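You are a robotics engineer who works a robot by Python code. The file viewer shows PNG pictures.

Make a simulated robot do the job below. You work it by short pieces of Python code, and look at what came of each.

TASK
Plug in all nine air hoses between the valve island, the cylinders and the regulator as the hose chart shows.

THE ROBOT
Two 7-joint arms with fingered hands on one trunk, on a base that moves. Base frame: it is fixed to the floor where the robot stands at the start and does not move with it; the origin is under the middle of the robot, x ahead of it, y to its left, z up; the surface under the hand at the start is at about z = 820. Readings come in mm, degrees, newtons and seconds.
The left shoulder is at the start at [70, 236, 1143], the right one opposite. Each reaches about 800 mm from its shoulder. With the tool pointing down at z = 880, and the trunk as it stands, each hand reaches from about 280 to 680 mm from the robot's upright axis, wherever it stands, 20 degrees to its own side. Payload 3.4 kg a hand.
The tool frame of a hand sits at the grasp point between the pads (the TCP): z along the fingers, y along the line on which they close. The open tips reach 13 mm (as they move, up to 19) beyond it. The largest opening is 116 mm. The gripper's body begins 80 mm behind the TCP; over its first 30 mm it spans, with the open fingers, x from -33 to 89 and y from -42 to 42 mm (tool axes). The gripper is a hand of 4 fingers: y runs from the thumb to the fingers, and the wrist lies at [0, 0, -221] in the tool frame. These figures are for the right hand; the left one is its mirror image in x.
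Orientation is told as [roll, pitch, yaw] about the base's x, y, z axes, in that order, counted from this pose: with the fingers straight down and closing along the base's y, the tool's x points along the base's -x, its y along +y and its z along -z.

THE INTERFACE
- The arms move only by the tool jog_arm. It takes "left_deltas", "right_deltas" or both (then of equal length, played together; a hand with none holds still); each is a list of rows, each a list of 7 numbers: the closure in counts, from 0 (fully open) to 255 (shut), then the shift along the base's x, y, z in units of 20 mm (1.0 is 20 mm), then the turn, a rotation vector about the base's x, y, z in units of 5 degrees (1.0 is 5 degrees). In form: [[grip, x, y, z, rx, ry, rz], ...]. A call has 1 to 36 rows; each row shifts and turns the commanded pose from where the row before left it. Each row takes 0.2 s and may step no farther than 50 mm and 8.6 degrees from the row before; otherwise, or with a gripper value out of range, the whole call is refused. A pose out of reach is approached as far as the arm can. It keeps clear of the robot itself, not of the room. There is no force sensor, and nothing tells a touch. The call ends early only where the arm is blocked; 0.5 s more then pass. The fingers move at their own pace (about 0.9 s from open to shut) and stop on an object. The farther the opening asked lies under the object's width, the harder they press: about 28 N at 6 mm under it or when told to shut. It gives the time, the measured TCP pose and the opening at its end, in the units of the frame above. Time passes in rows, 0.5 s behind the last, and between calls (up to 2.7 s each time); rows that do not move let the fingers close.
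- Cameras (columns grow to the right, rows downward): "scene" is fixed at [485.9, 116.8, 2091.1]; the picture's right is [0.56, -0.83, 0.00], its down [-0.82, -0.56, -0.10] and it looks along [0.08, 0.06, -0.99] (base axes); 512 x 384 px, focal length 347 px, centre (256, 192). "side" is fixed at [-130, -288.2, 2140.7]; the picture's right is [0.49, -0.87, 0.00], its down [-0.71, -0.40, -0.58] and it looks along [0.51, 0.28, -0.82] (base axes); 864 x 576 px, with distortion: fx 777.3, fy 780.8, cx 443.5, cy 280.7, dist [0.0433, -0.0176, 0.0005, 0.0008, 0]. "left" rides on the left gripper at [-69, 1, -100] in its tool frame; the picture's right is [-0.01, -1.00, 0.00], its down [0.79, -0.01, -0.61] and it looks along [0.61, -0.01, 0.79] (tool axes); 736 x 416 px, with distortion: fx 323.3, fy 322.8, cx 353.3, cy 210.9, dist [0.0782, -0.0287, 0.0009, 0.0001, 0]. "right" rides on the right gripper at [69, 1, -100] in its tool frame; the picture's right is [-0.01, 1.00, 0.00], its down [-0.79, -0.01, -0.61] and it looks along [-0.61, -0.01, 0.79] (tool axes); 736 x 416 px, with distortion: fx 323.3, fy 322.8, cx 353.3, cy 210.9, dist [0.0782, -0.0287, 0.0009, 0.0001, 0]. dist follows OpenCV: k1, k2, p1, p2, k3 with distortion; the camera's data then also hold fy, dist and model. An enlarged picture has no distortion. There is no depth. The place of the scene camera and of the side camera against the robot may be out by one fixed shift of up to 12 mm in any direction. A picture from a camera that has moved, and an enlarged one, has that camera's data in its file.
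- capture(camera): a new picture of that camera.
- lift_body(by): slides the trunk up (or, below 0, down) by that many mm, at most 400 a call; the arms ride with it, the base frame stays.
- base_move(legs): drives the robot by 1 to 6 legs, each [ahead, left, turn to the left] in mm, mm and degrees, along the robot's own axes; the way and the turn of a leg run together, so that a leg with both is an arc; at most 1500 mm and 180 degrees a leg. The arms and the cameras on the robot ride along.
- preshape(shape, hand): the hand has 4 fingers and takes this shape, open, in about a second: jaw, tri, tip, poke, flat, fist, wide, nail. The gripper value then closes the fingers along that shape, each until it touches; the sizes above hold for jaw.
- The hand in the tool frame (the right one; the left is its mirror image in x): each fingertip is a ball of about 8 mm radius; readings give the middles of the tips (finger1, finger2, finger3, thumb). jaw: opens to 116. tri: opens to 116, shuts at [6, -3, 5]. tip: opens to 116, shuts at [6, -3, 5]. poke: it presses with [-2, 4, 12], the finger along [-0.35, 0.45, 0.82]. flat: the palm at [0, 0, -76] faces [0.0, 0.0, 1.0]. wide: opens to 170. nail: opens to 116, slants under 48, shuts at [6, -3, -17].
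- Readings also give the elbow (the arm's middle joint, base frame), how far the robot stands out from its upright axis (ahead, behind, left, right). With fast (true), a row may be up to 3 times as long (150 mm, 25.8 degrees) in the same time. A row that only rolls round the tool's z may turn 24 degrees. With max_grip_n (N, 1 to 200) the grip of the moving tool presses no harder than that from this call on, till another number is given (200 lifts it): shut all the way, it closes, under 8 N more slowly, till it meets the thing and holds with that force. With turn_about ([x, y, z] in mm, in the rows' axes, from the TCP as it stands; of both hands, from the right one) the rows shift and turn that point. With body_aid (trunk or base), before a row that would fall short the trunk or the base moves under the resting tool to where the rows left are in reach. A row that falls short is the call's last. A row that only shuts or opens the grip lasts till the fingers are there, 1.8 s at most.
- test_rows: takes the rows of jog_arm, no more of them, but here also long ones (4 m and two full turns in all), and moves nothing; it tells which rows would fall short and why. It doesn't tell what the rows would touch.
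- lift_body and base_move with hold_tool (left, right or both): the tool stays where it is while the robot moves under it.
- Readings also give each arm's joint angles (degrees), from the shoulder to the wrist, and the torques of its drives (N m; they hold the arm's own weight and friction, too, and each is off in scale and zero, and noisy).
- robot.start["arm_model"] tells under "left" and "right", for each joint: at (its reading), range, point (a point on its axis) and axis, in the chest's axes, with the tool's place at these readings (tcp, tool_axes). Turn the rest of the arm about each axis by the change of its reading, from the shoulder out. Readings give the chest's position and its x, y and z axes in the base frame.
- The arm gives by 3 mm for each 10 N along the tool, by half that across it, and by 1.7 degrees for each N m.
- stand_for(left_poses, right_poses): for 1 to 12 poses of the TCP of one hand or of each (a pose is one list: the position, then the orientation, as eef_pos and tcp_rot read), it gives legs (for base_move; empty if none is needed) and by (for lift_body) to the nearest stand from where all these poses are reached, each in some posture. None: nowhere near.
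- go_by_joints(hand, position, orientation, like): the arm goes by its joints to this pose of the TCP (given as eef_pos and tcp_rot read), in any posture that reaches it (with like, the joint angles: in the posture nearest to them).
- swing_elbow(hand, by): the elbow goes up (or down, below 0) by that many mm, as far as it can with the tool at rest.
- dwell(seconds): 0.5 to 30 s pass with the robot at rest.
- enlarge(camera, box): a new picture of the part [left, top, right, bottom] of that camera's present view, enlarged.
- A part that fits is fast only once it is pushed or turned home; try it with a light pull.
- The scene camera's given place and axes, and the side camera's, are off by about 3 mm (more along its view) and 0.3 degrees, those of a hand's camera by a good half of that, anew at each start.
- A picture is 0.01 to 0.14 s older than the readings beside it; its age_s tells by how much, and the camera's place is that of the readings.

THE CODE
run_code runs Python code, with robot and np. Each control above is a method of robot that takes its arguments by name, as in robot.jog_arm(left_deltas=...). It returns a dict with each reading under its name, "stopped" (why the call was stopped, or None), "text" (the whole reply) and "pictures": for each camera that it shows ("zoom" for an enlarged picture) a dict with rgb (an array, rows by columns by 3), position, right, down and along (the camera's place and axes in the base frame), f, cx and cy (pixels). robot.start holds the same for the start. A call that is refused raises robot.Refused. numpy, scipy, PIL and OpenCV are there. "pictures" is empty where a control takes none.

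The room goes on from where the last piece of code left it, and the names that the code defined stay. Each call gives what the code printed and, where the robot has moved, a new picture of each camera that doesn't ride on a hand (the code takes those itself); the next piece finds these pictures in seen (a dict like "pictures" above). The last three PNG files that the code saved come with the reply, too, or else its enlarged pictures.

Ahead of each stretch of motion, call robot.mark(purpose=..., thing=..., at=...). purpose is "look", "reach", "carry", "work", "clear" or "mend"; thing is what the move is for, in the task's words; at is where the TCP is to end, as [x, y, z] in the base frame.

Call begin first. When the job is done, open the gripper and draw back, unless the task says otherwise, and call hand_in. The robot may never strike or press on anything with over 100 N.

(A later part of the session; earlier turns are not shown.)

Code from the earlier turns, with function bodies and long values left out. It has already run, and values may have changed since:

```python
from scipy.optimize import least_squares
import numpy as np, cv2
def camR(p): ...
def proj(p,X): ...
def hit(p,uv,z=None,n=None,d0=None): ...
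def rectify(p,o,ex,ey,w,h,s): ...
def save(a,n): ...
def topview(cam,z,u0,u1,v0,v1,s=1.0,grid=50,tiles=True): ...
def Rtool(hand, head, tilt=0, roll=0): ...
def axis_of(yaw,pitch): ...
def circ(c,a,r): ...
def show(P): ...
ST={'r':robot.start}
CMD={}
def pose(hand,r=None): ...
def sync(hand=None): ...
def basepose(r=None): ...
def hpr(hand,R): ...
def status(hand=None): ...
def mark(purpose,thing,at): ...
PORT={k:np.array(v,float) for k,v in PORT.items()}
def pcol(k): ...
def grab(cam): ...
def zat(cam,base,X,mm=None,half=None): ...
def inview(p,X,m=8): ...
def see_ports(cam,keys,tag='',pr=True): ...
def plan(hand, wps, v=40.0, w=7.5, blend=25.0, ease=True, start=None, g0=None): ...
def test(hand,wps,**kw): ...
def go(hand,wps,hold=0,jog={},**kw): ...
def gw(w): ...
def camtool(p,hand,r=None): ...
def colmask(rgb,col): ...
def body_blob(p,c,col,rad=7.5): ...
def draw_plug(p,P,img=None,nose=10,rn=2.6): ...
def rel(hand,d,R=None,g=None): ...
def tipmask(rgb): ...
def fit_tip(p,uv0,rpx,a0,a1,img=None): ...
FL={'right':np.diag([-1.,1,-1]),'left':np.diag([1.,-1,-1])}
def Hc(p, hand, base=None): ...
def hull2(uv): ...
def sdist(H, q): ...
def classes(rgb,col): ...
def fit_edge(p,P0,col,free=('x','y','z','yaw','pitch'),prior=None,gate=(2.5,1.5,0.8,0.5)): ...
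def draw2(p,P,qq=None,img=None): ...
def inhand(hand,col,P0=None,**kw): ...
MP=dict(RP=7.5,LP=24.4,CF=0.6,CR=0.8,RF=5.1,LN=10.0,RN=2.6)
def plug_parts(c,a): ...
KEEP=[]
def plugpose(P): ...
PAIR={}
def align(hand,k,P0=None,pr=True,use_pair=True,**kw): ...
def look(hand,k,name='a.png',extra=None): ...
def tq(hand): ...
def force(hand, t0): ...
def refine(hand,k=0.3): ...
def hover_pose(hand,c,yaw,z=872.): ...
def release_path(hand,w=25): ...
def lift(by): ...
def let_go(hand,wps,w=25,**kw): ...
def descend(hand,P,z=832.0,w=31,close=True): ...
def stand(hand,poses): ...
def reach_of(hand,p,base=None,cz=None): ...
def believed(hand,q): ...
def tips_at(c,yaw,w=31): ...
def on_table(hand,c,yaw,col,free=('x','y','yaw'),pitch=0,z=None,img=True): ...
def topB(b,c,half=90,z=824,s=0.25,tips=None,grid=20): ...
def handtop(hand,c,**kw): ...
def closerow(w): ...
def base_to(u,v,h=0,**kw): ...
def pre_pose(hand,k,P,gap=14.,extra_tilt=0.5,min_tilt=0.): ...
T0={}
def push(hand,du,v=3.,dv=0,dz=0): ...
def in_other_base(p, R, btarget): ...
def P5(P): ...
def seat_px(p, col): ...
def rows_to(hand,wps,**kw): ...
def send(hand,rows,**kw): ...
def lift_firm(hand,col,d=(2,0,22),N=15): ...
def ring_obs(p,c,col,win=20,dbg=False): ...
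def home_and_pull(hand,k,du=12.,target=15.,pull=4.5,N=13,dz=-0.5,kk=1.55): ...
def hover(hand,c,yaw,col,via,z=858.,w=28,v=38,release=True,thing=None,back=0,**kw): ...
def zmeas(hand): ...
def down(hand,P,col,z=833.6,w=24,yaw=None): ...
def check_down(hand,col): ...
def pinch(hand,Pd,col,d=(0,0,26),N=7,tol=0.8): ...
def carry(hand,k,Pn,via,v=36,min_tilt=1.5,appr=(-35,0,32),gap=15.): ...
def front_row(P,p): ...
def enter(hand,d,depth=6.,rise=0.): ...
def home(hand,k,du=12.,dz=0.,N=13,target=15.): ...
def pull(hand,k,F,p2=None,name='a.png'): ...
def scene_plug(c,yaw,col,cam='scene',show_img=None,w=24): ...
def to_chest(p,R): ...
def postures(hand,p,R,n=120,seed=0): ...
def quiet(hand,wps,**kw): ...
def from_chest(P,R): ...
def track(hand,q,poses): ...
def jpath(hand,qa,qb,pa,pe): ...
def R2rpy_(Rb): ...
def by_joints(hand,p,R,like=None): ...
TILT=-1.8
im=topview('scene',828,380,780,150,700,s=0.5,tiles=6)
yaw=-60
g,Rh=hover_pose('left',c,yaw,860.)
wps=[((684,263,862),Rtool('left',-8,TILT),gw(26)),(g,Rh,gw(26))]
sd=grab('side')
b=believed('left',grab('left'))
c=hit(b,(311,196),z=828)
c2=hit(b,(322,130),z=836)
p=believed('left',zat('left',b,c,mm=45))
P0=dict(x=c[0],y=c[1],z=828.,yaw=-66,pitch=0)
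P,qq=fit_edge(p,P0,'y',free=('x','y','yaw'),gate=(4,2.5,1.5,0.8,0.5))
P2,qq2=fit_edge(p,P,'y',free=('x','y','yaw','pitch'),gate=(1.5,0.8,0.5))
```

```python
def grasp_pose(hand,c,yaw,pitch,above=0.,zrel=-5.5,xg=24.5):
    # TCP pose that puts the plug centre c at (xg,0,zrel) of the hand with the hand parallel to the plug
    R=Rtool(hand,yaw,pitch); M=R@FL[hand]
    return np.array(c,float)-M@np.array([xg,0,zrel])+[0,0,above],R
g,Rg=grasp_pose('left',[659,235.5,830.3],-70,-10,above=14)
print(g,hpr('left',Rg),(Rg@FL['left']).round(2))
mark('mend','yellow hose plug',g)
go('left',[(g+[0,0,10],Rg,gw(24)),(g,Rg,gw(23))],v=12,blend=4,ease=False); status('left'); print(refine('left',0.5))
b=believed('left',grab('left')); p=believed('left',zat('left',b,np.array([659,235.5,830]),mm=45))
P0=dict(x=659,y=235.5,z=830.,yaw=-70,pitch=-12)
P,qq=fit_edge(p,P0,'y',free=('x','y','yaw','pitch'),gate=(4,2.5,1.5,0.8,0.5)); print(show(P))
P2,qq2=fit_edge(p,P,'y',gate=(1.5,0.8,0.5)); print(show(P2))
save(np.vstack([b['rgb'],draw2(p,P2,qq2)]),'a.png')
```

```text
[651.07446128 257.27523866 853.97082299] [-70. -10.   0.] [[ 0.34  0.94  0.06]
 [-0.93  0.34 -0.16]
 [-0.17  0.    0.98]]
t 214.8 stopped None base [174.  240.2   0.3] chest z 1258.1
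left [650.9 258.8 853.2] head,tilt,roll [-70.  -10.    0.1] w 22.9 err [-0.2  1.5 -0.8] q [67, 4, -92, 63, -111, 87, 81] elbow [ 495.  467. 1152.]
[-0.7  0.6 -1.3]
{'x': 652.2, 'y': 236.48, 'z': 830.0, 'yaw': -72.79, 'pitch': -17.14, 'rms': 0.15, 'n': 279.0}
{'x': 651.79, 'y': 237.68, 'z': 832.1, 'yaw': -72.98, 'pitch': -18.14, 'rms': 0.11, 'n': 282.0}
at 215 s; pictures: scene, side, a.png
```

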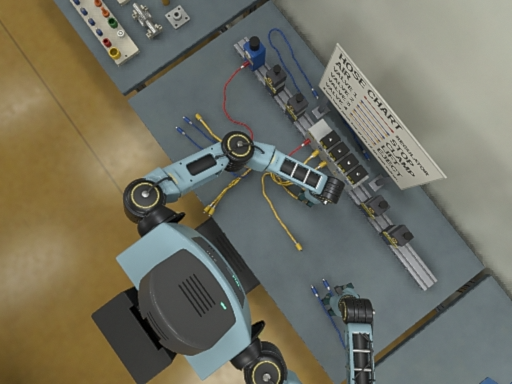

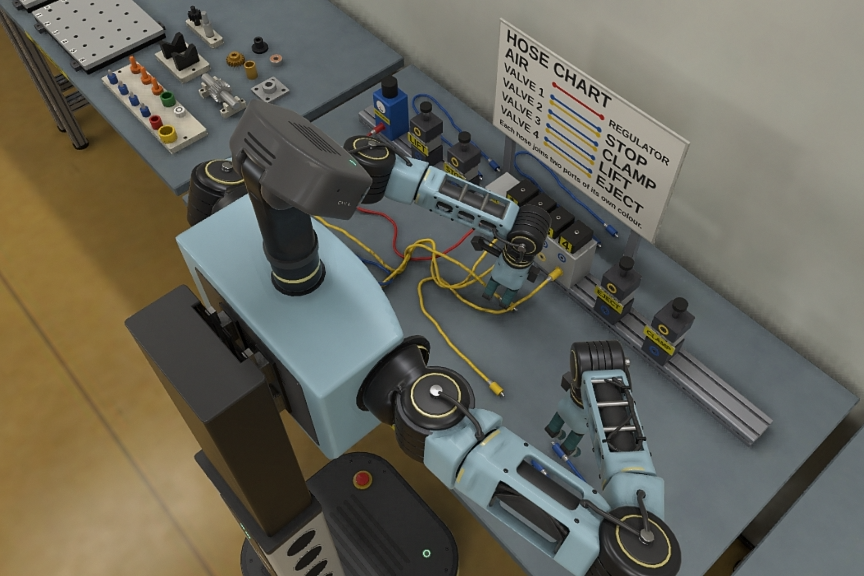

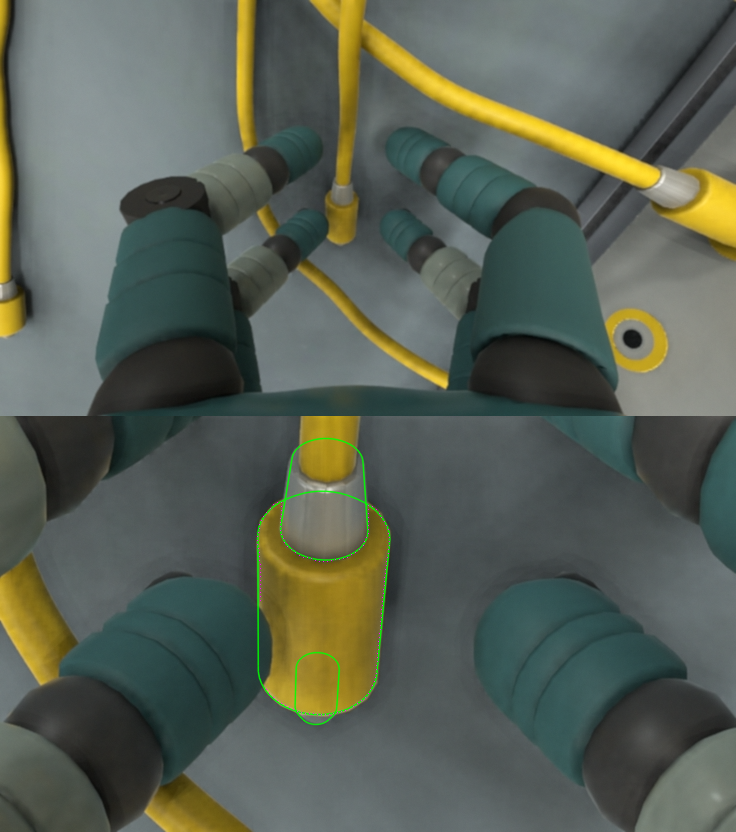

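```python
g,Rg=grasp_pose('left',[651.8,237.7,832.1],-73,-17,above=0,zrel=-4.0,xg=24.)
T0['left']=tq('left'); mark('mend','yellow hose plug',g)
go('left',[(g+[0,0,9],Rg,gw(22)),(g,Rg,gw(22))],v=8,blend=3,ease=False); status('left')
Pd,p,b,qq=inhand('left','y',dict(x=24,y=0,z=-5,yaw=0,pitch=0)); print(show(Pd),force('left',T0['left'])); save(np.vstack([b['rgb'],draw2(p,Pd,qq)]),'a.png')
```

```text
t 216.0 stopped None base [174.  240.2   0.3] chest z 1258.1
left [645.  259.6 842.7] head,tilt,roll [-73.  -16.9   0. ] w 23.2 err [-0.4  1.1 -0.2] q [67, -3, -94, 54, -111, 90, 77] elbow [ 493.  434. 1148.]
{'x': 25.41, 'y': 0.07, 'z': -5.58, 'yaw': 0.26, 'pitch': -0.75, 'rms': 0.14, 'n': 359.0} [ 0.5  0.6 -1. ]
at 216 s; pictures: scene, side, a.png
```

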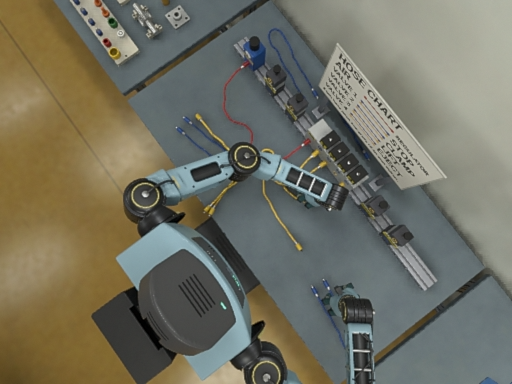

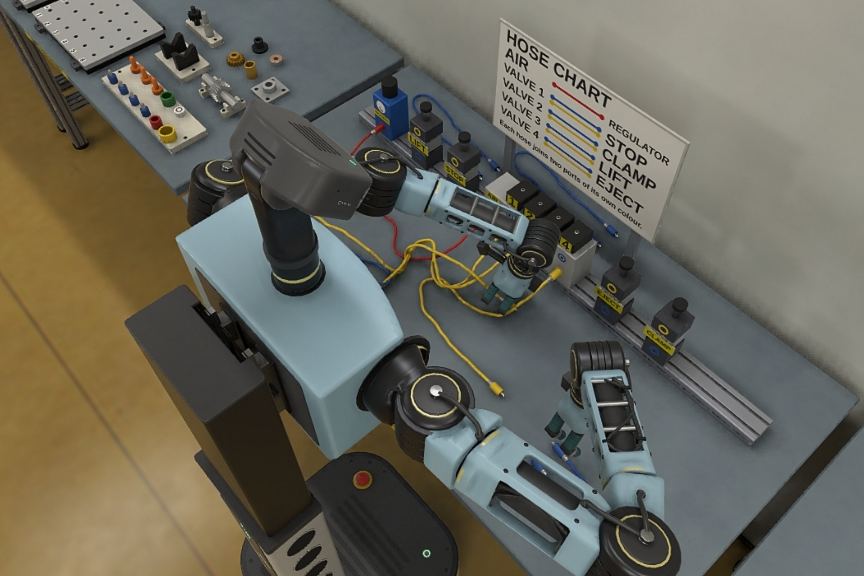

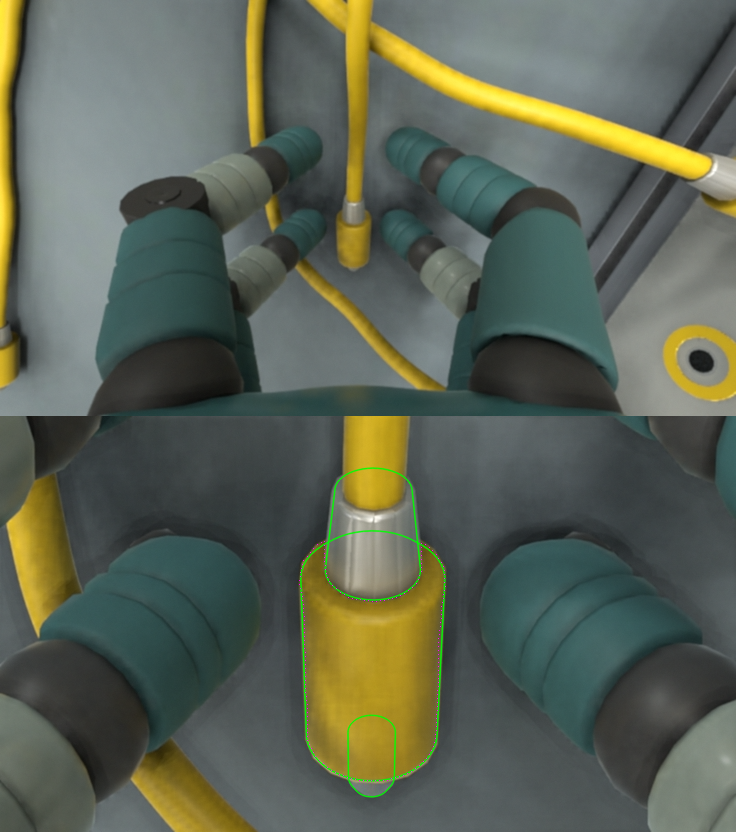

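```python
M=CMD['left'][1]@FL['left']
rows=rows_to('left',[rel('left',M@np.array([1.0,0,-2.3]))],ease=False)+[[255.,0,0,0,0,0,0]]
send('left',rows,max_grip_n=5); print(ST['r']['left_fingertips'],force('left',T0['left']))
Pa,p,b,qq=inhand('left','y',dict(x=24,y=0,z=-4,yaw=0,pitch=0)); print(show(Pa)); im1=draw2(p,Pa,qq)
mark('carry','yellow hose plug',CMD['left'][0]+[5,0,45])
go('left',[rel('left',[0,0,8]),(CMD['left'][0]+[5,0,45],Rtool('left',-58,-8))],v=14,ease=False,blend=4); print(ST['r']['left_fingertips'])
Pn,p,b,qq=inhand('left','y',P5(Pa)); print(show(Pn)); save(np.vstack([b['rgb'],im1,draw2(p,Pn,qq)]),'a.png')
```

```text
[[-19.2, 10.0, 5.2], [18.7, 12.8, 5.3], [18.9, -13.1, 4.6], [-19.0, -6.9, 5.8]] [1.5 0.3 0.6]
{'x': 26.42, 'y': 0.55, 'z': -4.53, 'yaw': 3.09, 'pitch': 6.93, 'rms': 0.16, 'n': 246.0}
[[-19.2, 10.0, 5.2], [18.7, 12.8, 5.3], [18.9, -13.1, 4.6], [-19.0, -6.9, 5.8]]
{'x': 22.5, 'y': 0.21, 'z': -0.49, 'yaw': 2.4, 'pitch': 4.41, 'rms': 0.17, 'n': 221.0}
at 219 s; pictures: scene, side, a.png
```

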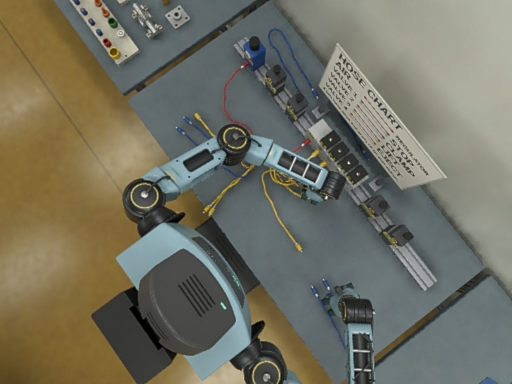

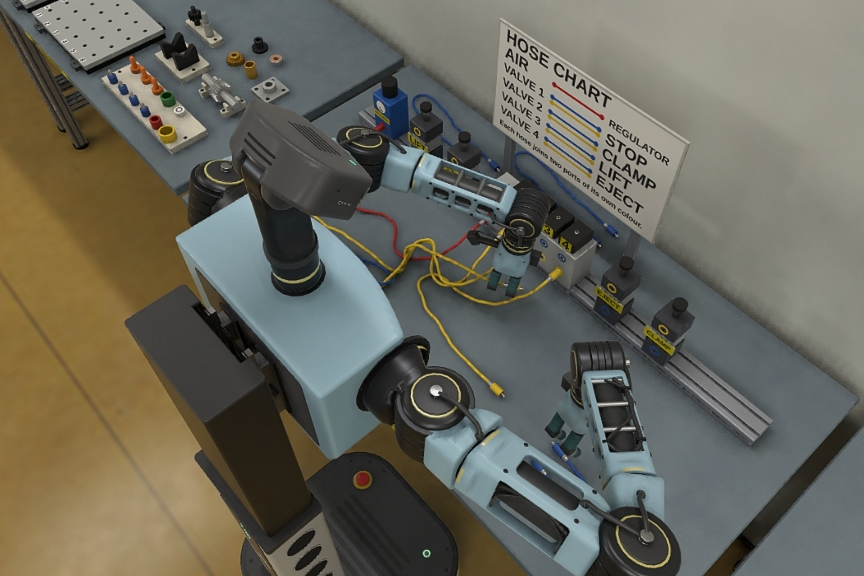

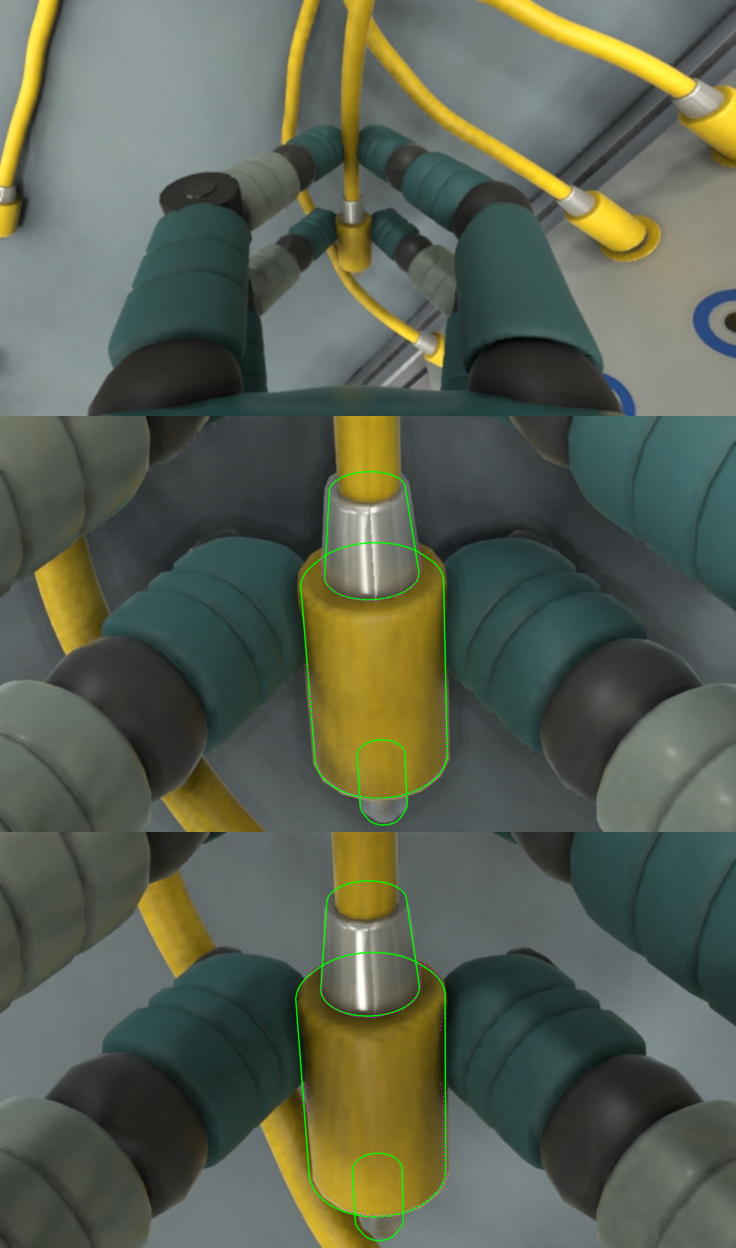

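```python
Pn2=dict(P5(Pn)); Pn2.update(x=23.2,z=-1.6)
pp,pR=pre_pose('left','y3',Pn2,min_tilt=-0.3,gap=11.); pp=pp+[0,-2.3,1.2]
wps=[((662,258,903),Rtool('left',-25,-2)),(pp+[-16,0,8],pR),(pp+[-7,0,0],pR),(pp,pR)]
print(quiet('left',wps,v=16,blend=5),pp)
mark('carry','yellow hose plug',pp); go('left',wps,v=16,blend=5); status('left')
A=align('left','y3',P0=P5(Pn)); save(np.vstack([A['full'],A['img']]),'a.png')
for kk in KEEP:
    if len(kk)==5 and kk[0] in PORT:
        d=ring_obs(kk[3],PORT[kk[0]],pcol(kk[0])); print(kk[0],None if d is None else (d['X'].round(1),round(d['r'],2)))
```

```text
10 every row is in reach [699.37458119 254.46670041 884.91443492]
t 221.7 stopped None base [174.  240.2   0.3] chest z 1258.1
left [697.9 255.6 884.5] head,tilt,roll [-2.7 -0.4  0.1] w 0.1 err [-1.5  1.2 -0.4] q [66, 7, -81, 61, -113, 84, 140] elbow [ 494.  483. 1154.]
plug {'x': 32.04, 'y': 0.53, 'z': -9.65, 'yaw': 3.3, 'pitch': 11.01, 'rms': 0.15, 'n': 268.0} axis yaw,pitch [ 0.6 10.5]
ring [754.5 252.7 883.4] r 10.38 cov 0.91 scale 1.0 port-nose [ 1.17 -0.66  6.22]
y4 (array([754.5, 208.6, 883.8]), np.float64(10.54))
y4 (array([754.5, 208.8, 884.5]), np.float64(10.59))
y4 (array([754.5, 208.3, 884.7]), np.float64(10.49))
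y4 None
reg (array([754.5, 762.6, 882.6]), np.float64(10.47))
air (array([754.5, 403. , 883.6]), np.float64(10.59))
y1 (array([754.5, 353.1, 886. ]), np.float64(10.53))
y1 (array([754.5, 353.1, 886. ]), np.float64(10.53))
y2 (array([754.5, 305.4, 884.1]), np.float64(10.57))
y2 (array([754.5, 304.9, 885.8]), np.float64(10.56))
y3 (array([754.5, 253.5, 884. ]), np.float64(10.37))
y3 (array([754.5, 252.4, 885. ]), np.float64(10.27))
y3 (array([754.5, 252.7, 883.4]), np.float64(10.38))
at 222 s; pictures: scene, side, a.png
```

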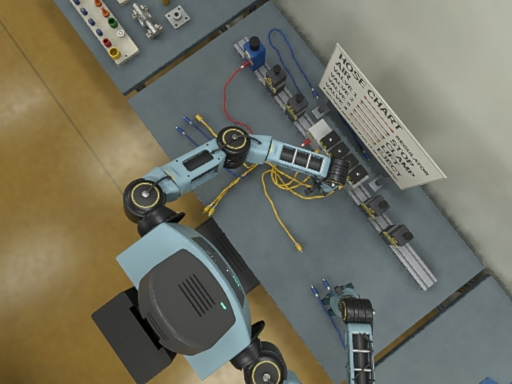

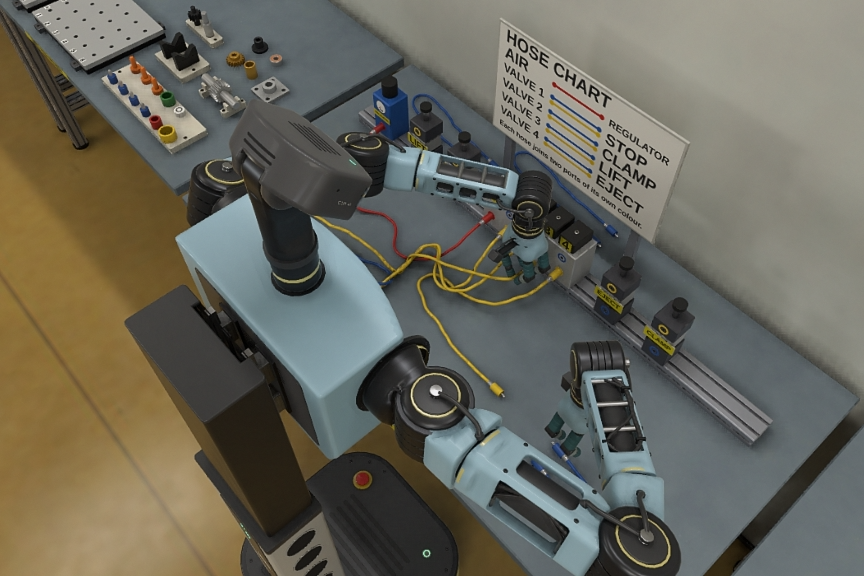

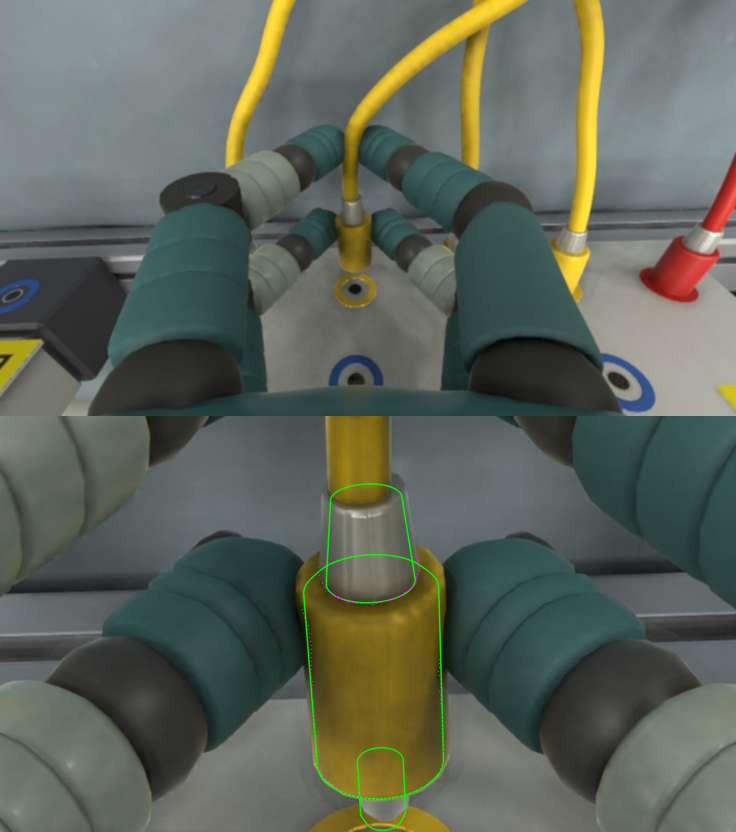

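```python
print(MP)
p=KEEP[-1][2]['rgb']
for row in (230,300,340): print(row,[tuple(int(x) for x in p[row,c]) for c in range(296,322,2)], '\n  ',[tuple(int(x) for x in p[row,c]) for c in range(434,460,2)])
save(cv2.resize(np.clip(p[100:416,250:500].astype(float)*1.8,0,255).astype(np.uint8),None,fx=3,fy=3,interpolation=cv2.INTER_CUBIC),'a.png')
```

```text
{'RP': 7.45, 'LP': 24.0, 'CF': 0.15, 'CR': 1.0, 'RF': 4.9, 'LN': 9.0, 'RN': 2.7}
230 [(23, 37, 34), (20, 34, 31), (17, 29, 26), (15, 26, 20), (18, 23, 13), (23, 21, 5), (32, 27, 4), (45, 38, 8), (58, 50, 11), (66, 56, 13), (74, 63, 14), (81, 68, 16), (86, 72, 17)] 
   [(94, 79, 16), (84, 70, 13), (72, 60, 9), (61, 53, 11), (33, 33, 10), (17, 25, 15), (18, 27, 20), (19, 29, 23), (22, 34, 27), (28, 41, 34), (31, 46, 38), (32, 48, 42), (36, 52, 46)]
300 [(125, 129, 122), (123, 127, 121), (125, 127, 121), (124, 126, 121), (124, 126, 121), (125, 127, 121), (124, 121, 108), (112, 103, 78), (106, 95, 64), (98, 85, 50), (95, 82, 42), (91, 77, 35), (92, 78, 35)] 
   [(74, 63, 31), (71, 63, 32), (72, 64, 34), (75, 67, 38), (81, 72, 45), (88, 78, 52), (99, 91, 67), (107, 104, 88), (109, 111, 105), (109, 112, 106), (113, 115, 109), (111, 112, 107), (111, 112, 106)]
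340 [(113, 115, 110), (109, 111, 107), (109, 112, 108), (108, 111, 106), (106, 108, 104), (103, 106, 101), (104, 108, 103), (102, 104, 97), (125, 116, 91), (159, 140, 88), (151, 130, 70), (138, 118, 58), (133, 112, 51)] 
   [(88, 75, 36), (89, 76, 38), (90, 78, 40), (93, 81, 42), (101, 88, 50), (106, 93, 58), (115, 103, 71), (141, 133, 107), (119, 118, 105), (110, 112, 106), (113, 115, 109), (114, 116, 109), (116, 118, 111)]
at 222 s; pictures: a.png
```

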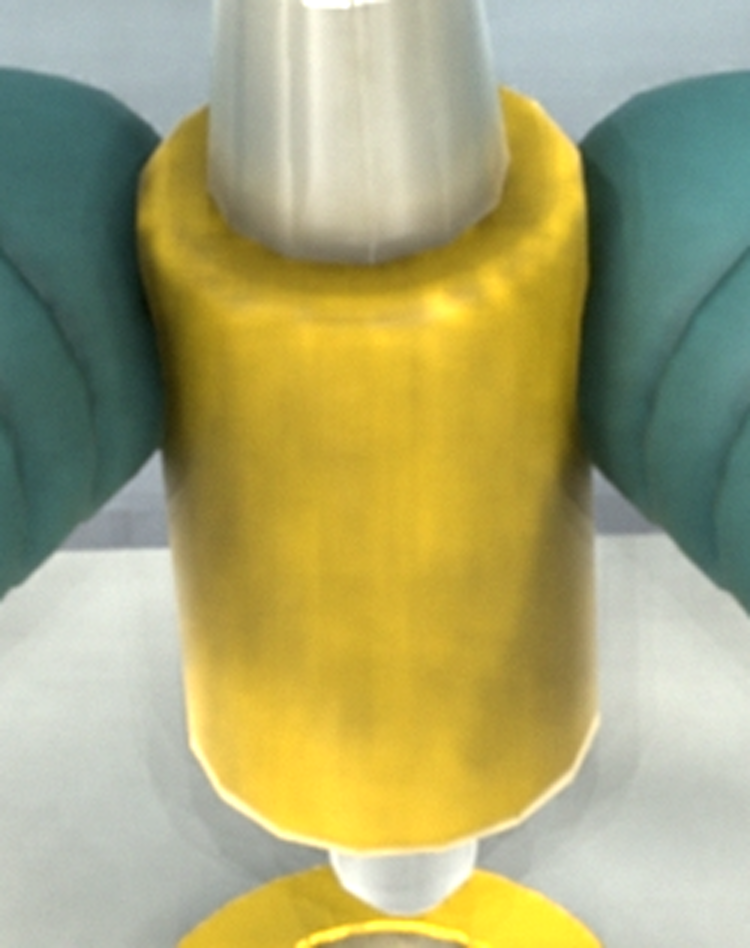

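```python
from scipy.ndimage import map_coordinates, gaussian_filter
def chroma_img(rgb,col):
    x=rgb.astype(np.float32); R,G,B=x[...,0],x[...,1],x[...,2]
    return gaussian_filter({'y':R-B,'b':B-(R+G)/2,'r':R-(G+B)/2}[col],0.8)
RPG=dict(y=7.45,b=7.45,r=7.45)
def fit_grad(p,P0,col,free=('x','y','z','yaw','pitch'),win=(9,5,3),prior=None,thr=3.):
    C=chroma_img(p['rgb'],col); _,fm=classes(p['rgb'],col); fd=cv2.distanceTransform((1-fm).astype(np.uint8),cv2.DIST_L2,3)
    P={k:P0[k] for k in('x','y','z','yaw','pitch')}; H,W=C.shape
    c=np.array([P['x'],P['y'],P['z']]); sc=p['f']/((c-p['position'])@camR(p)[2])
    old=MP['RP']; MP['RP']=RPG[col]
    def geo(v):
        Q=dict(P); Q.update(zip(free,v)); c=np.array([Q['x'],Q['y'],Q['z']]); a=axis_of(Q['yaw'],Q['pitch'])
        return [hull2(proj(p,X)) for X in plug_parts(c,a)],(a@(c-p['position'])>0),Q
    def dd(v,q):
        (hb,hn,hf),rear,Q=geo(v); occ=hf if rear else hn
        return np.maximum(sdist(hb,q),-sdist(occ,q))/sc
    v=np.array([P[k] for k in free],float)
    try:
      for w in win:
        (hb,hn,hf),rear,Q=geo(v); occ=hf if rear else hn; qs=[]
        for poly,sg in((hb,1),(occ,-1)):
            cen=poly.mean(0)
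            for i in range(len(poly)):
                a,b=poly[i],poly[(i+1)%len(poly)]; L=np.linalg.norm(b-a)
                if L<1e-3: continue
                n=np.array([(b-a)[1],-(b-a)[0]])/L
                if n@(a-cen)<0: n=-n
                for t in np.arange(0.5,max(L,0.6),2.0):
                    q=a+(b-a)*t/L
                    if not(6<q[0]<W-6 and 6<q[1]<H-6): continue
                    if sg>0 and sdist(occ,q[None])[0]<4: continue
                    if sg<0 and sdist(hb,q[None])[0]>-6: continue
                    if fd[int(q[1]),int(q[0])]<0.9*sc: continue
                    ts=np.arange(-w,w+.01,0.25); pts=q+ts[:,None]*n*sg
                    g=-np.gradient(map_coordinates(C,[pts[:,1],pts[:,0]],order=1),0.25); g=gaussian_filter(g,2)
                    j=g.argmax()
                    if g[j]>thr and 0<j<len(ts)-1:
                        m=(g>0.6*g[j])&(np.abs(ts-ts[j])<2.5); qs.append(q+n*sg*(ts[m]*g[m]).sum()/g[m].sum())
        qq=np.array(qs)
        def f(v):
            e=[dd(v,qq)]
            if prior: Q=dict(P); Q.update(zip(free,v)); e.append([(Q[k]-mu)/sg for k,(mu,sg) in prior.items()])
            return np.concatenate(e)
        s=least_squares(f,v,loss='cauchy',f_scale=0.12,x_scale=[1 if k in'xyz' else 3 for k in free],jac=lambda v:np.stack([(f(v+e*0.03)-f(v-e*0.03))/0.06 for e in np.eye(len(v))],1)); v=s.x
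    finally: MP['RP']=old
    P.update(zip(free,v)); P['rms']=float(np.median(np.abs(s.fun))*1.48); P['n']=len(qq)
    return P,qq
ims=[]
for i,kk in enumerate(KEEP):
    if len(kk)==5 and kk[0] in PORT and i>20:
        col=pcol(kk[0])
        try:
            Pe,_=fit_edge(kk[2],dict(x=24.5,y=0,z=-5.5,yaw=0,pitch=2),col); Pg,qq=fit_grad(kk[2],Pe if abs(Pe['z']+5)<3.5 else dict(x=23,y=0.3,z=-2,yaw=3,pitch=5),col)
            print(i,kk[0],show(Pe),'\n     ',show(Pg)); ims.append(draw2(kk[2],Pg,qq)[:,220:520])
        except Exception as e: print(i,e)
save(np.hstack(ims[-5:]),'a.png')
for i,kk in enumerate(KEEP):
    if kk[0]=='table' and i>25:
        try:
            p=kk[2]; c=hit(p,(p['cx']*0+368,208),z=828); 
        except Exception as e: print(e)
```

```text
23 air {'x': 17.23, 'y': 0.34, 'z': 2.92, 'yaw': 0.7, 'pitch': 9.73, 'rms': 0.26, 'n': 134.0} 
      {'x': 9.77, 'y': 1.88, 'z': 20.51, 'yaw': 18.64, 'pitch': 37.63, 'rms': 0.11, 'n': 27.0}
30 y1 {'x': 23.81, 'y': 0.3, 'z': -6.87, 'yaw': 1.43, 'pitch': -3.52, 'rms': 0.15, 'n': 224.0} 
      {'x': 22.54, 'y': 0.28, 'z': -5.49, 'yaw': 1.53, 'pitch': -5.56, 'rms': 0.06, 'n': 267.0}
31 y1 {'x': 23.82, 'y': 0.29, 'z': -6.9, 'yaw': 1.44, 'pitch': -3.47, 'rms': 0.15, 'n': 226.0} 
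      {'x': 22.55, 'y': 0.28, 'z': -5.51, 'yaw': 1.52, 'pitch': -5.54, 'rms': 0.06, 'n': 267.0}
39 too many indices for array: array is 1-dimensional, but 2 were indexed
41 y2 {'x': 24.05, 'y': -1.57, 'z': -5.05, 'yaw': -1.29, 'pitch': 7.4, 'rms': 0.15, 'n': 251.0} 
      {'x': 22.45, 'y': -1.55, 'z': -3.35, 'yaw': -1.29, 'pitch': 5.29, 'rms': 0.04, 'n': 271.0}
46 y3 {'x': 26.2, 'y': -1.06, 'z': -7.76, 'yaw': 4.12, 'pitch': 3.96, 'rms': 0.15, 'n': 242.0} 
      {'x': 24.12, 'y': -1.08, 'z': -5.51, 'yaw': 4.1, 'pitch': 2.07, 'rms': 0.05, 'n': 256.0}
48 y3 {'x': 12.09, 'y': -0.7, 'z': 6.17, 'yaw': 3.75, 'pitch': 14.02, 'rms': 0.22, 'n': 100.0} 
      {'x': 23.1, 'y': 0.7, 'z': -1.86, 'yaw': -3.65, 'pitch': 9.09, 'rms': 0.11, 'n': 20.0}
51 y3 {'x': 32.08, 'y': 0.53, 'z': -9.68, 'yaw': 3.29, 'pitch': 11.03, 'rms': 0.14, 'n': 268.0} 
      {'x': 21.77, 'y': 0.39, 'z': 0.25, 'yaw': 3.54, 'pitch': 2.0, 'rms': 0.07, 'n': 280.0}
at 222 s; pictures: a.png
```

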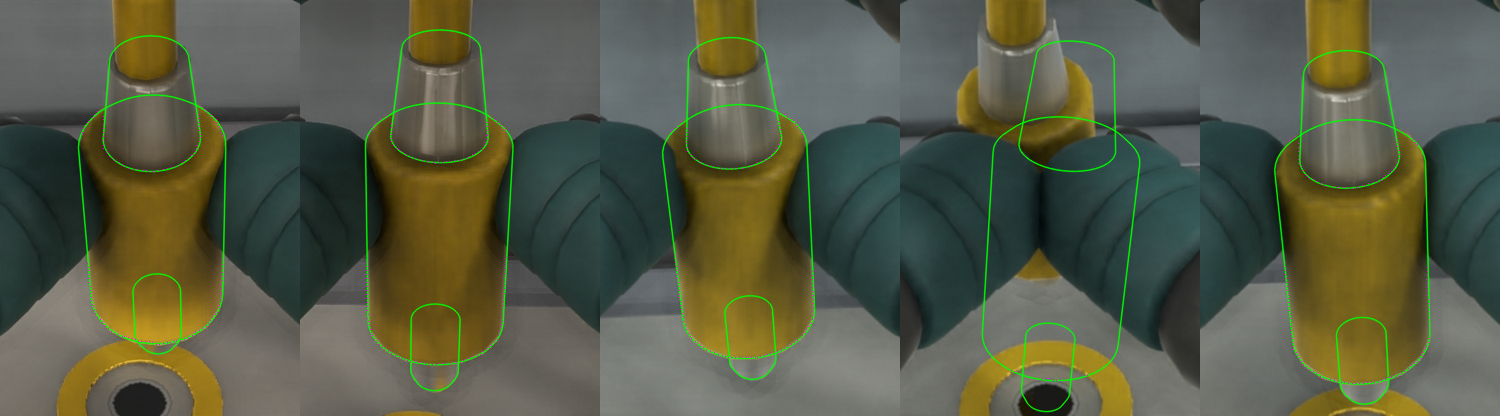

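```python
def hole_obs(p,c,win=9):
    s=0.05; n=int(2*win/s); o=c+np.array([0,win,win])
    im=rectify(p,o,[0,-1,0],[0,0,-1],n,n,s); g=gaussian_filter(im.astype(np.float32).mean(2),2)
    yy,xx=np.mgrid[-100:101,-100:101]; rr=np.hypot(xx,yy)*s
    K=(rr<2.4)/-(rr<2.4).sum()+((rr>3.6)&(rr<5))/((rr>3.6)&(rr<5)).sum()
    sc=cv2.filter2D(g,-1,K.astype(np.float32),borderType=cv2.BORDER_REPLICATE); iy,ix=np.unravel_index(sc.argmax(),sc.shape)
    c0=np.array([ix,iy],float); ts=np.arange(1.6,4.4,0.02)/s; pts=[]
    for a in np.radians(np.arange(0,360,4)):
        q=c0+ts[:,None]*[np.cos(a),np.sin(a)]; v=map_coordinates(g,[q[:,1],q[:,0]],order=1,mode='nearest'); d=gaussian_filter(np.gradient(v),4); j=d.argmax()
        if v[-1]-v[0]>20 and 0<j<len(ts)-1: pts.append(q[j]*s)
    if len(pts)<25: return None
    pts=np.array(pts); r=least_squares(lambda v:np.linalg.norm(pts-v[:2],axis=1)-v[2],[*(c0*s),2.9],loss='cauchy',f_scale=0.06); v=r.x
    return dict(X=o+np.array([0,-v[0],-v[1]]),r=v[2],cov=(np.abs(r.fun)<0.15).sum()/90,im=cv2.circle(im.copy(),(int(v[0]/s),int(v[1]/s)),int(v[2]/s),(0,255,0),1))
bb=grab('left'); obs={}
for k in('y3','b3','b2'):
    c=PORT[k]+[0,-3,0]; d=hole_obs(zat('left',bb,c,mm=20),c); obs[k]=d; print(k,None if d is None else (d['X'].round(2),round(d['r'],2),round(d['cov'],2)))
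save(np.hstack([d['im'] for d in obs.values() if d]),'a.png'); print(bb['position'])
for i in (43,44,33,35,25): print(KEEP[i][0],pose('left',KEEP[i][1])[0].round(1),hpr('left',pose('left',KEEP[i][1])[1]).round(1),basepose(KEEP[i][1]).round(1))
```

```text
y3 (array([754.5 , 252.65, 883.28]), np.float64(3.21), np.float64(1.0))
b3 (array([754.5 , 252.75, 926.69]), np.float64(3.22), np.float64(0.71))
b2 (array([   754.5 ,   3817.99, -15277.64]), np.float64(16586.54), np.float64(0.31))
[628.78767483 256.38125902 987.1       ]
y2 home [ 616.4  841.  1292.9] [179.9  -0.    0.1] [145.6 552.8  -0.5]
y2 pull [ 621.5  840.9 1290.8] [179.9   0.1   0. ] [146.2 552.8  -0.4]
y1 home [ 616.9  841.8 1291.2] [179.9  -0.    0.1] [145.6 552.8  -0.5]
y1 home [ 616.3  841.1 1291.6] [179.9  -0.    0.1] [145.4 552.9  -0.5]
air home [ 616.8  842.5 1292. ] [179.9  -0.    0.1] [145.6 552.8  -0.5]
at 222 s; pictures: a.png
```

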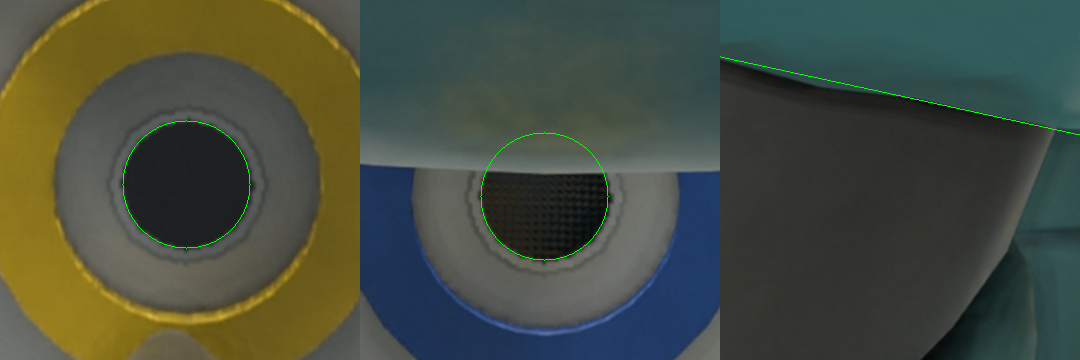

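```python
c=PORT['b1']+[0,-4,0]; d=hole_obs(zat('left',bb,c,mm=20),c); print(d['X'].round(2),d['r'],d['cov'],96/(d['X'][1]-obs['b3']['X'][1]))
RPG.update(y=7.5,b=7.5,r=7.5)
def inhand(hand,col,P0=None,**kw):
    b=Hc(grab(hand),hand); P0=P0 or dict(x=24.,y=0,z=-5.,yaw=0,pitch=2)
    p=Hc(zat(hand,b,np.array([23.,0,-7]),mm=40),hand)
    best=None; starts=[P5(P0)]
    try:
        Pe,_=fit_edge(p,P5(P0),col); starts.append(P5(Pe))
    except Exception: pass
    for S in starts:
        try: P,qq=fit_grad(p,S,col,**kw)
        except Exception: continue
        sc=P['n']/(0.1+P['rms'])
        if best is None or sc>best[0]: best=(sc,P,qq)
    if best is None: return dict(P5(P0),rms=9,n=0),p,b,None
    return best[1],p,b,best[2]
def align(hand,k,P0=None,pr=True,s=None,**kw):
    col=pcol(k)
    P,p,b,qq=inhand(hand,col,P0,**kw)
    bb=grab(hand); M=camR(bb).T@camR(b)
    c,a=plugpose(P); tip=M@(c+a*(MP['LP']/2+MP['LN'])-b['position']); ax=M@a
    pz=zat(hand,bb,PORT[k],mm=32); d=ring_obs(pz,PORT[k],col,dbg=True); h=None; sp=None; sr=None
    if d is not None:
        h=hole_obs(zat(hand,bb,d['X'],mm=20),d['X']); sr=10.55/d['r']
        if h is not None and (h['cov']<0.6 or abs(h['r']-3.22)>0.25): h=None
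        if k in PAIR:
            k2=PAIR[k][0]; c2=d['X']+(PORT[k2]-PORT[k])/np.linalg.norm(PORT[k2]-PORT[k])*PAIR[k][1]
            if inview(bb,c2,20):
                h2=hole_obs(zat(hand,bb,c2,mm=20),c2)
                if h2 and h2['cov']>0.5 and abs(h2['r']-3.22)<0.25: sp=PAIR[k][1]/np.linalg.norm(h2['X']-(h or d)['X'])
    if s is None: s=(sp if sp is not None else (1+0.7*(sr-1) if sr is not None and d['cov']>0.7 else 1.0))
    out=dict(P=P,ax=ax,tip=tip,cam=bb['position'],s=s,img=draw2(p,P,qq),full=b['rgb'],ring=d,M=M)
    if d is not None:
        out['port']=((h or d)['X']-bb['position'])*s; out['d']=out['port']-tip
    if pr:
        print('plug',show(P),'axis yaw,pitch',np.degrees([np.arctan2(ax[1],ax[0]),np.arcsin(ax[2])]).round(1))
        if d is not None: print('ring',d['X'].round(1),'r',round(d['r'],2),'cov',round(d['cov'],2),'hole',None if h is None else (h['X'].round(1),round(h['r'],2)),'scale ring/pair',sr,sp,'port-nose',out['d'].round(2))
    KEEP.append((k,ST['r'],p,pz,bb)); return out
A=align('left','y3',P0=dict(x=22,y=0.4,z=0,yaw=3.5,pitch=2)); save(np.vstack([A['full'],A['img']]),'a.png')
```

```text
[754.5  347.43 926.38] 3.2186149601228813 1.0 1.0139518007427533
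plug {'x': 22.43, 'y': 0.4, 'z': -0.43, 'yaw': 3.51, 'pitch': 2.35, 'rms': 0.07, 'n': 276.0} axis yaw,pitch [0.8 1.9]
ring [754.5 252.7 883.4] r 10.38 cov 0.91 hole (array([754.5, 252.7, 883.3]), np.float64(3.21)) scale ring/pair 1.0164672500276952 1.0136377553681963 port-nose [12.08 -1.12 -1.49]
at 222 s; pictures: a.png
```

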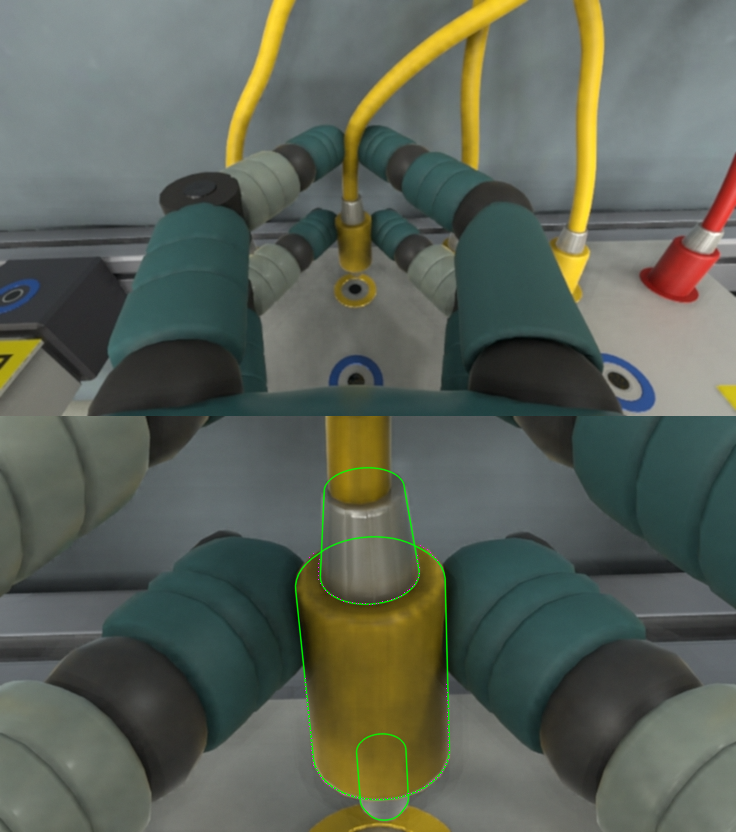

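```python
mark('work','yellow hose plug',CMD['left'][0]+A['d']+[18,0,0])
cam0=A['cam'].copy(); port0=A['cam']+A['port']
go('left',[rel('left',[A['d'][0]-6.5,A['d'][1],A['d'][2]])],v=5,ease=False); status('left')
def recheck(hand,k,A0):
    # offset from the hole seen now, with the face plane kept from the first measurement
    col=pcol(k); P,p,b,qq=inhand(hand,col,P5(A0['P'])); bb=grab(hand); M=camR(bb).T@camR(b)
    c,a=plugpose(P); tip=M@(c+a*(MP['LP']/2+MP['LN'])-b['position'])
    port=A0['cam']+A0['port']; pz=zat(hand,bb,port,mm=20); h=hole_obs(pz,port)
    print('plug',show(P),'dead reckoned',(port-bb['position']-tip).round(2))
    out=dict(A0); out.update(P=P,d=port-bb['position']-tip)
    if h is not None:
        print('hole r',round(h['r'],2),'cov',round(h['cov'],2),'seen',(h['X']-bb['position']-tip).round(2))
        if h['cov']>0.45 and abs(h['r']-3.25)<0.25: out['d']=h['X']-bb['position']-tip
    save(np.vstack([pz['rgb'],draw2(p,P,qq)]),'a.png'); return out
A2=recheck('left','y3',A)
```

```text
t 222.6 stopped None base [174.  240.2   0.3] chest z 1258.1
left [703.6 254.5 884.1] head,tilt,roll [-2.6 -0.4  0.1] w 0.1 err [-1.4  1.2  0.7] q [67, 6, -81, 58, -113, 83, 139] elbow [ 497.  473. 1153.]
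plug {'x': 22.04, 'y': 0.39, 'z': -0.17, 'yaw': 3.46, 'pitch': 1.72, 'rms': 0.12, 'n': 277.0} dead reckoned [ 5.26 -1.4   1.54]
hole r 3.24 cov 1.0 seen [ 5.26 -0.52  0.74]
at 223 s; pictures: scene, side, a.png
```

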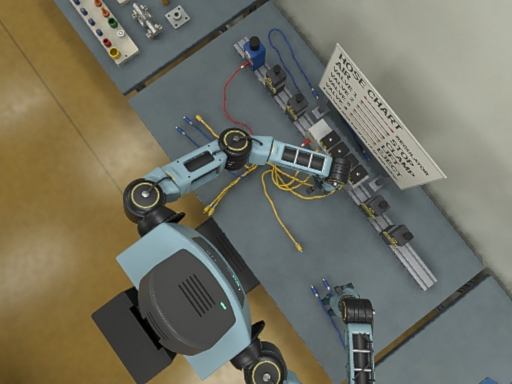

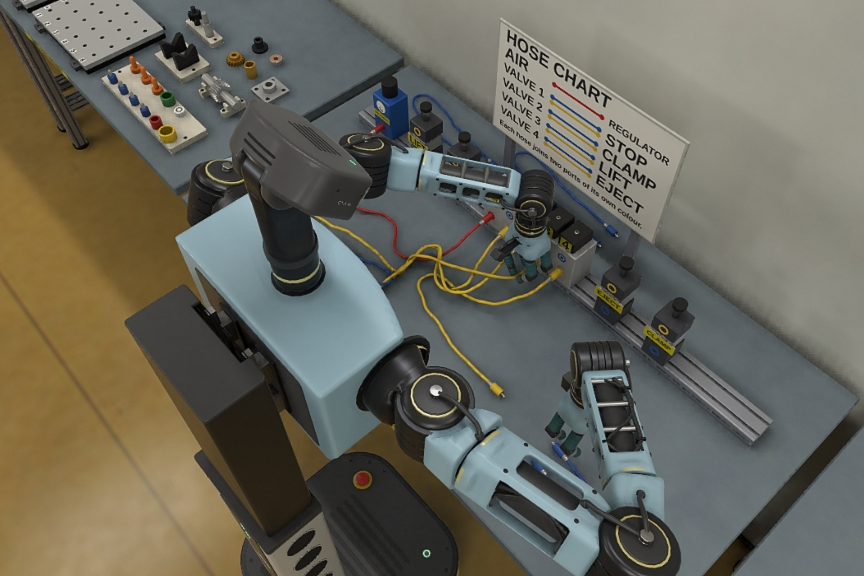

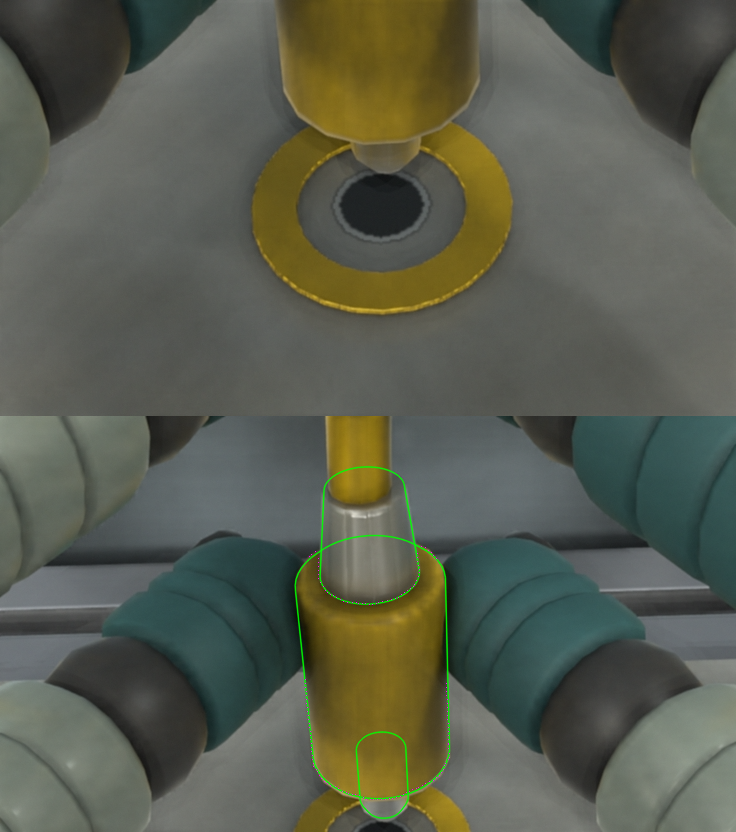

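```python
F=enter('left',[5.8,-0.5,0.0],depth=6.5,rise=0.3); p1,b1=look('left','y3 in')
```

```text
t 224.2 stopped None base [173.9 240.2   0.3] chest z 1257.8
left [714.  253.5 882.6] head,tilt,roll [-2.7 -0.5  0.1] w 0.1 err [-3.3  0.6 -1.1] q [67, 3, -80, 52, -113, 83, 136] elbow [ 500.  463. 1157.]
[[-19.2, 10.0, 5.2], [18.7, 12.8, 5.3], [18.9, -13.1, 4.6], [-19.3, -7.9, 6.5]] F [ 6.3 -0.4  0.9]
at 224 s; pictures: scene, side, a.png
```

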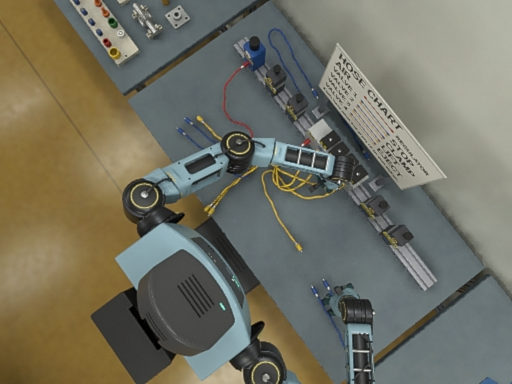

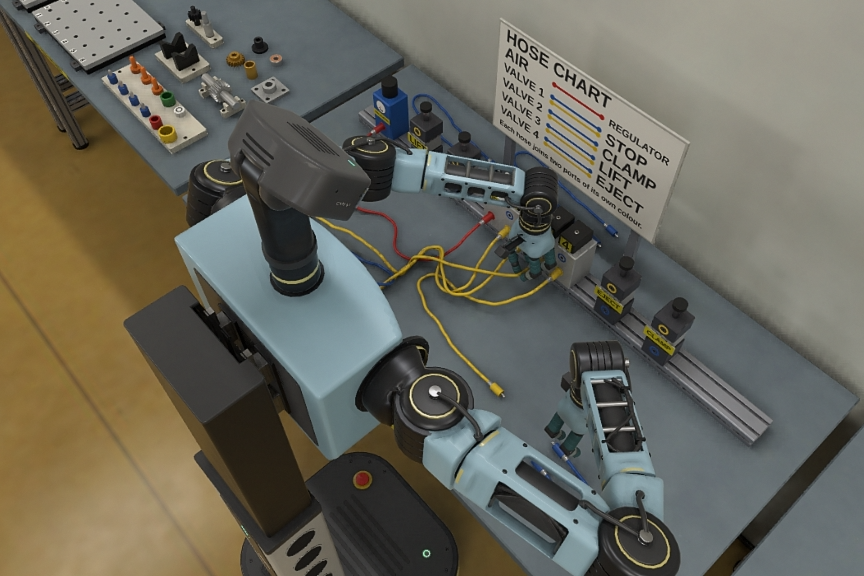

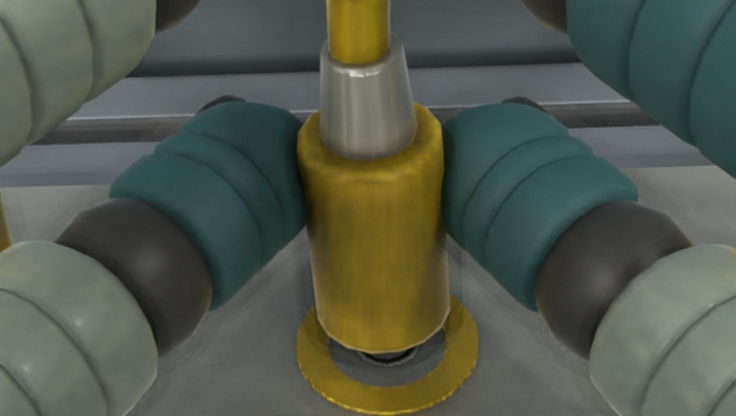

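```python
def home(hand,k,du=12.,dz=0.,N=13,target=15.,dtilt=0.):
    p0,R=CMD[hand]; h=hpr(hand,R); R1=Rtool(hand,h[0],h[1]+dtilt,h[2])
    c=np.array([24.,0,-5]); off=R@FL[hand]@c-R1@FL[hand]@c
    send(hand,rows_to(hand,[(p0+off+[du*0.3,0,dz*0.8],R1),(p0+off+[du,0,dz],R1)],v=3.2,ease=False,blend=0.5),max_grip_n=N)
    F=force(hand,T0[hand]); print('home F',F,pose(hand)[0].round(1),hpr(hand,pose(hand)[1]).round(1))
    if F[0]<target-1.5: F=push(hand,min(3.5,(target-F[0])/1.4))
    p2,b=look(hand,k+' home'); return F,p2
F,p2=home('left','y3',du=11.5,dz=0.3,dtilt=1.2)
```

```text
home F [15.2 -0.5  1. ] [722.2 253.9 883.4] [-2.4  0.5 -0.1]
at 225 s; pictures: scene, side, a.png
```

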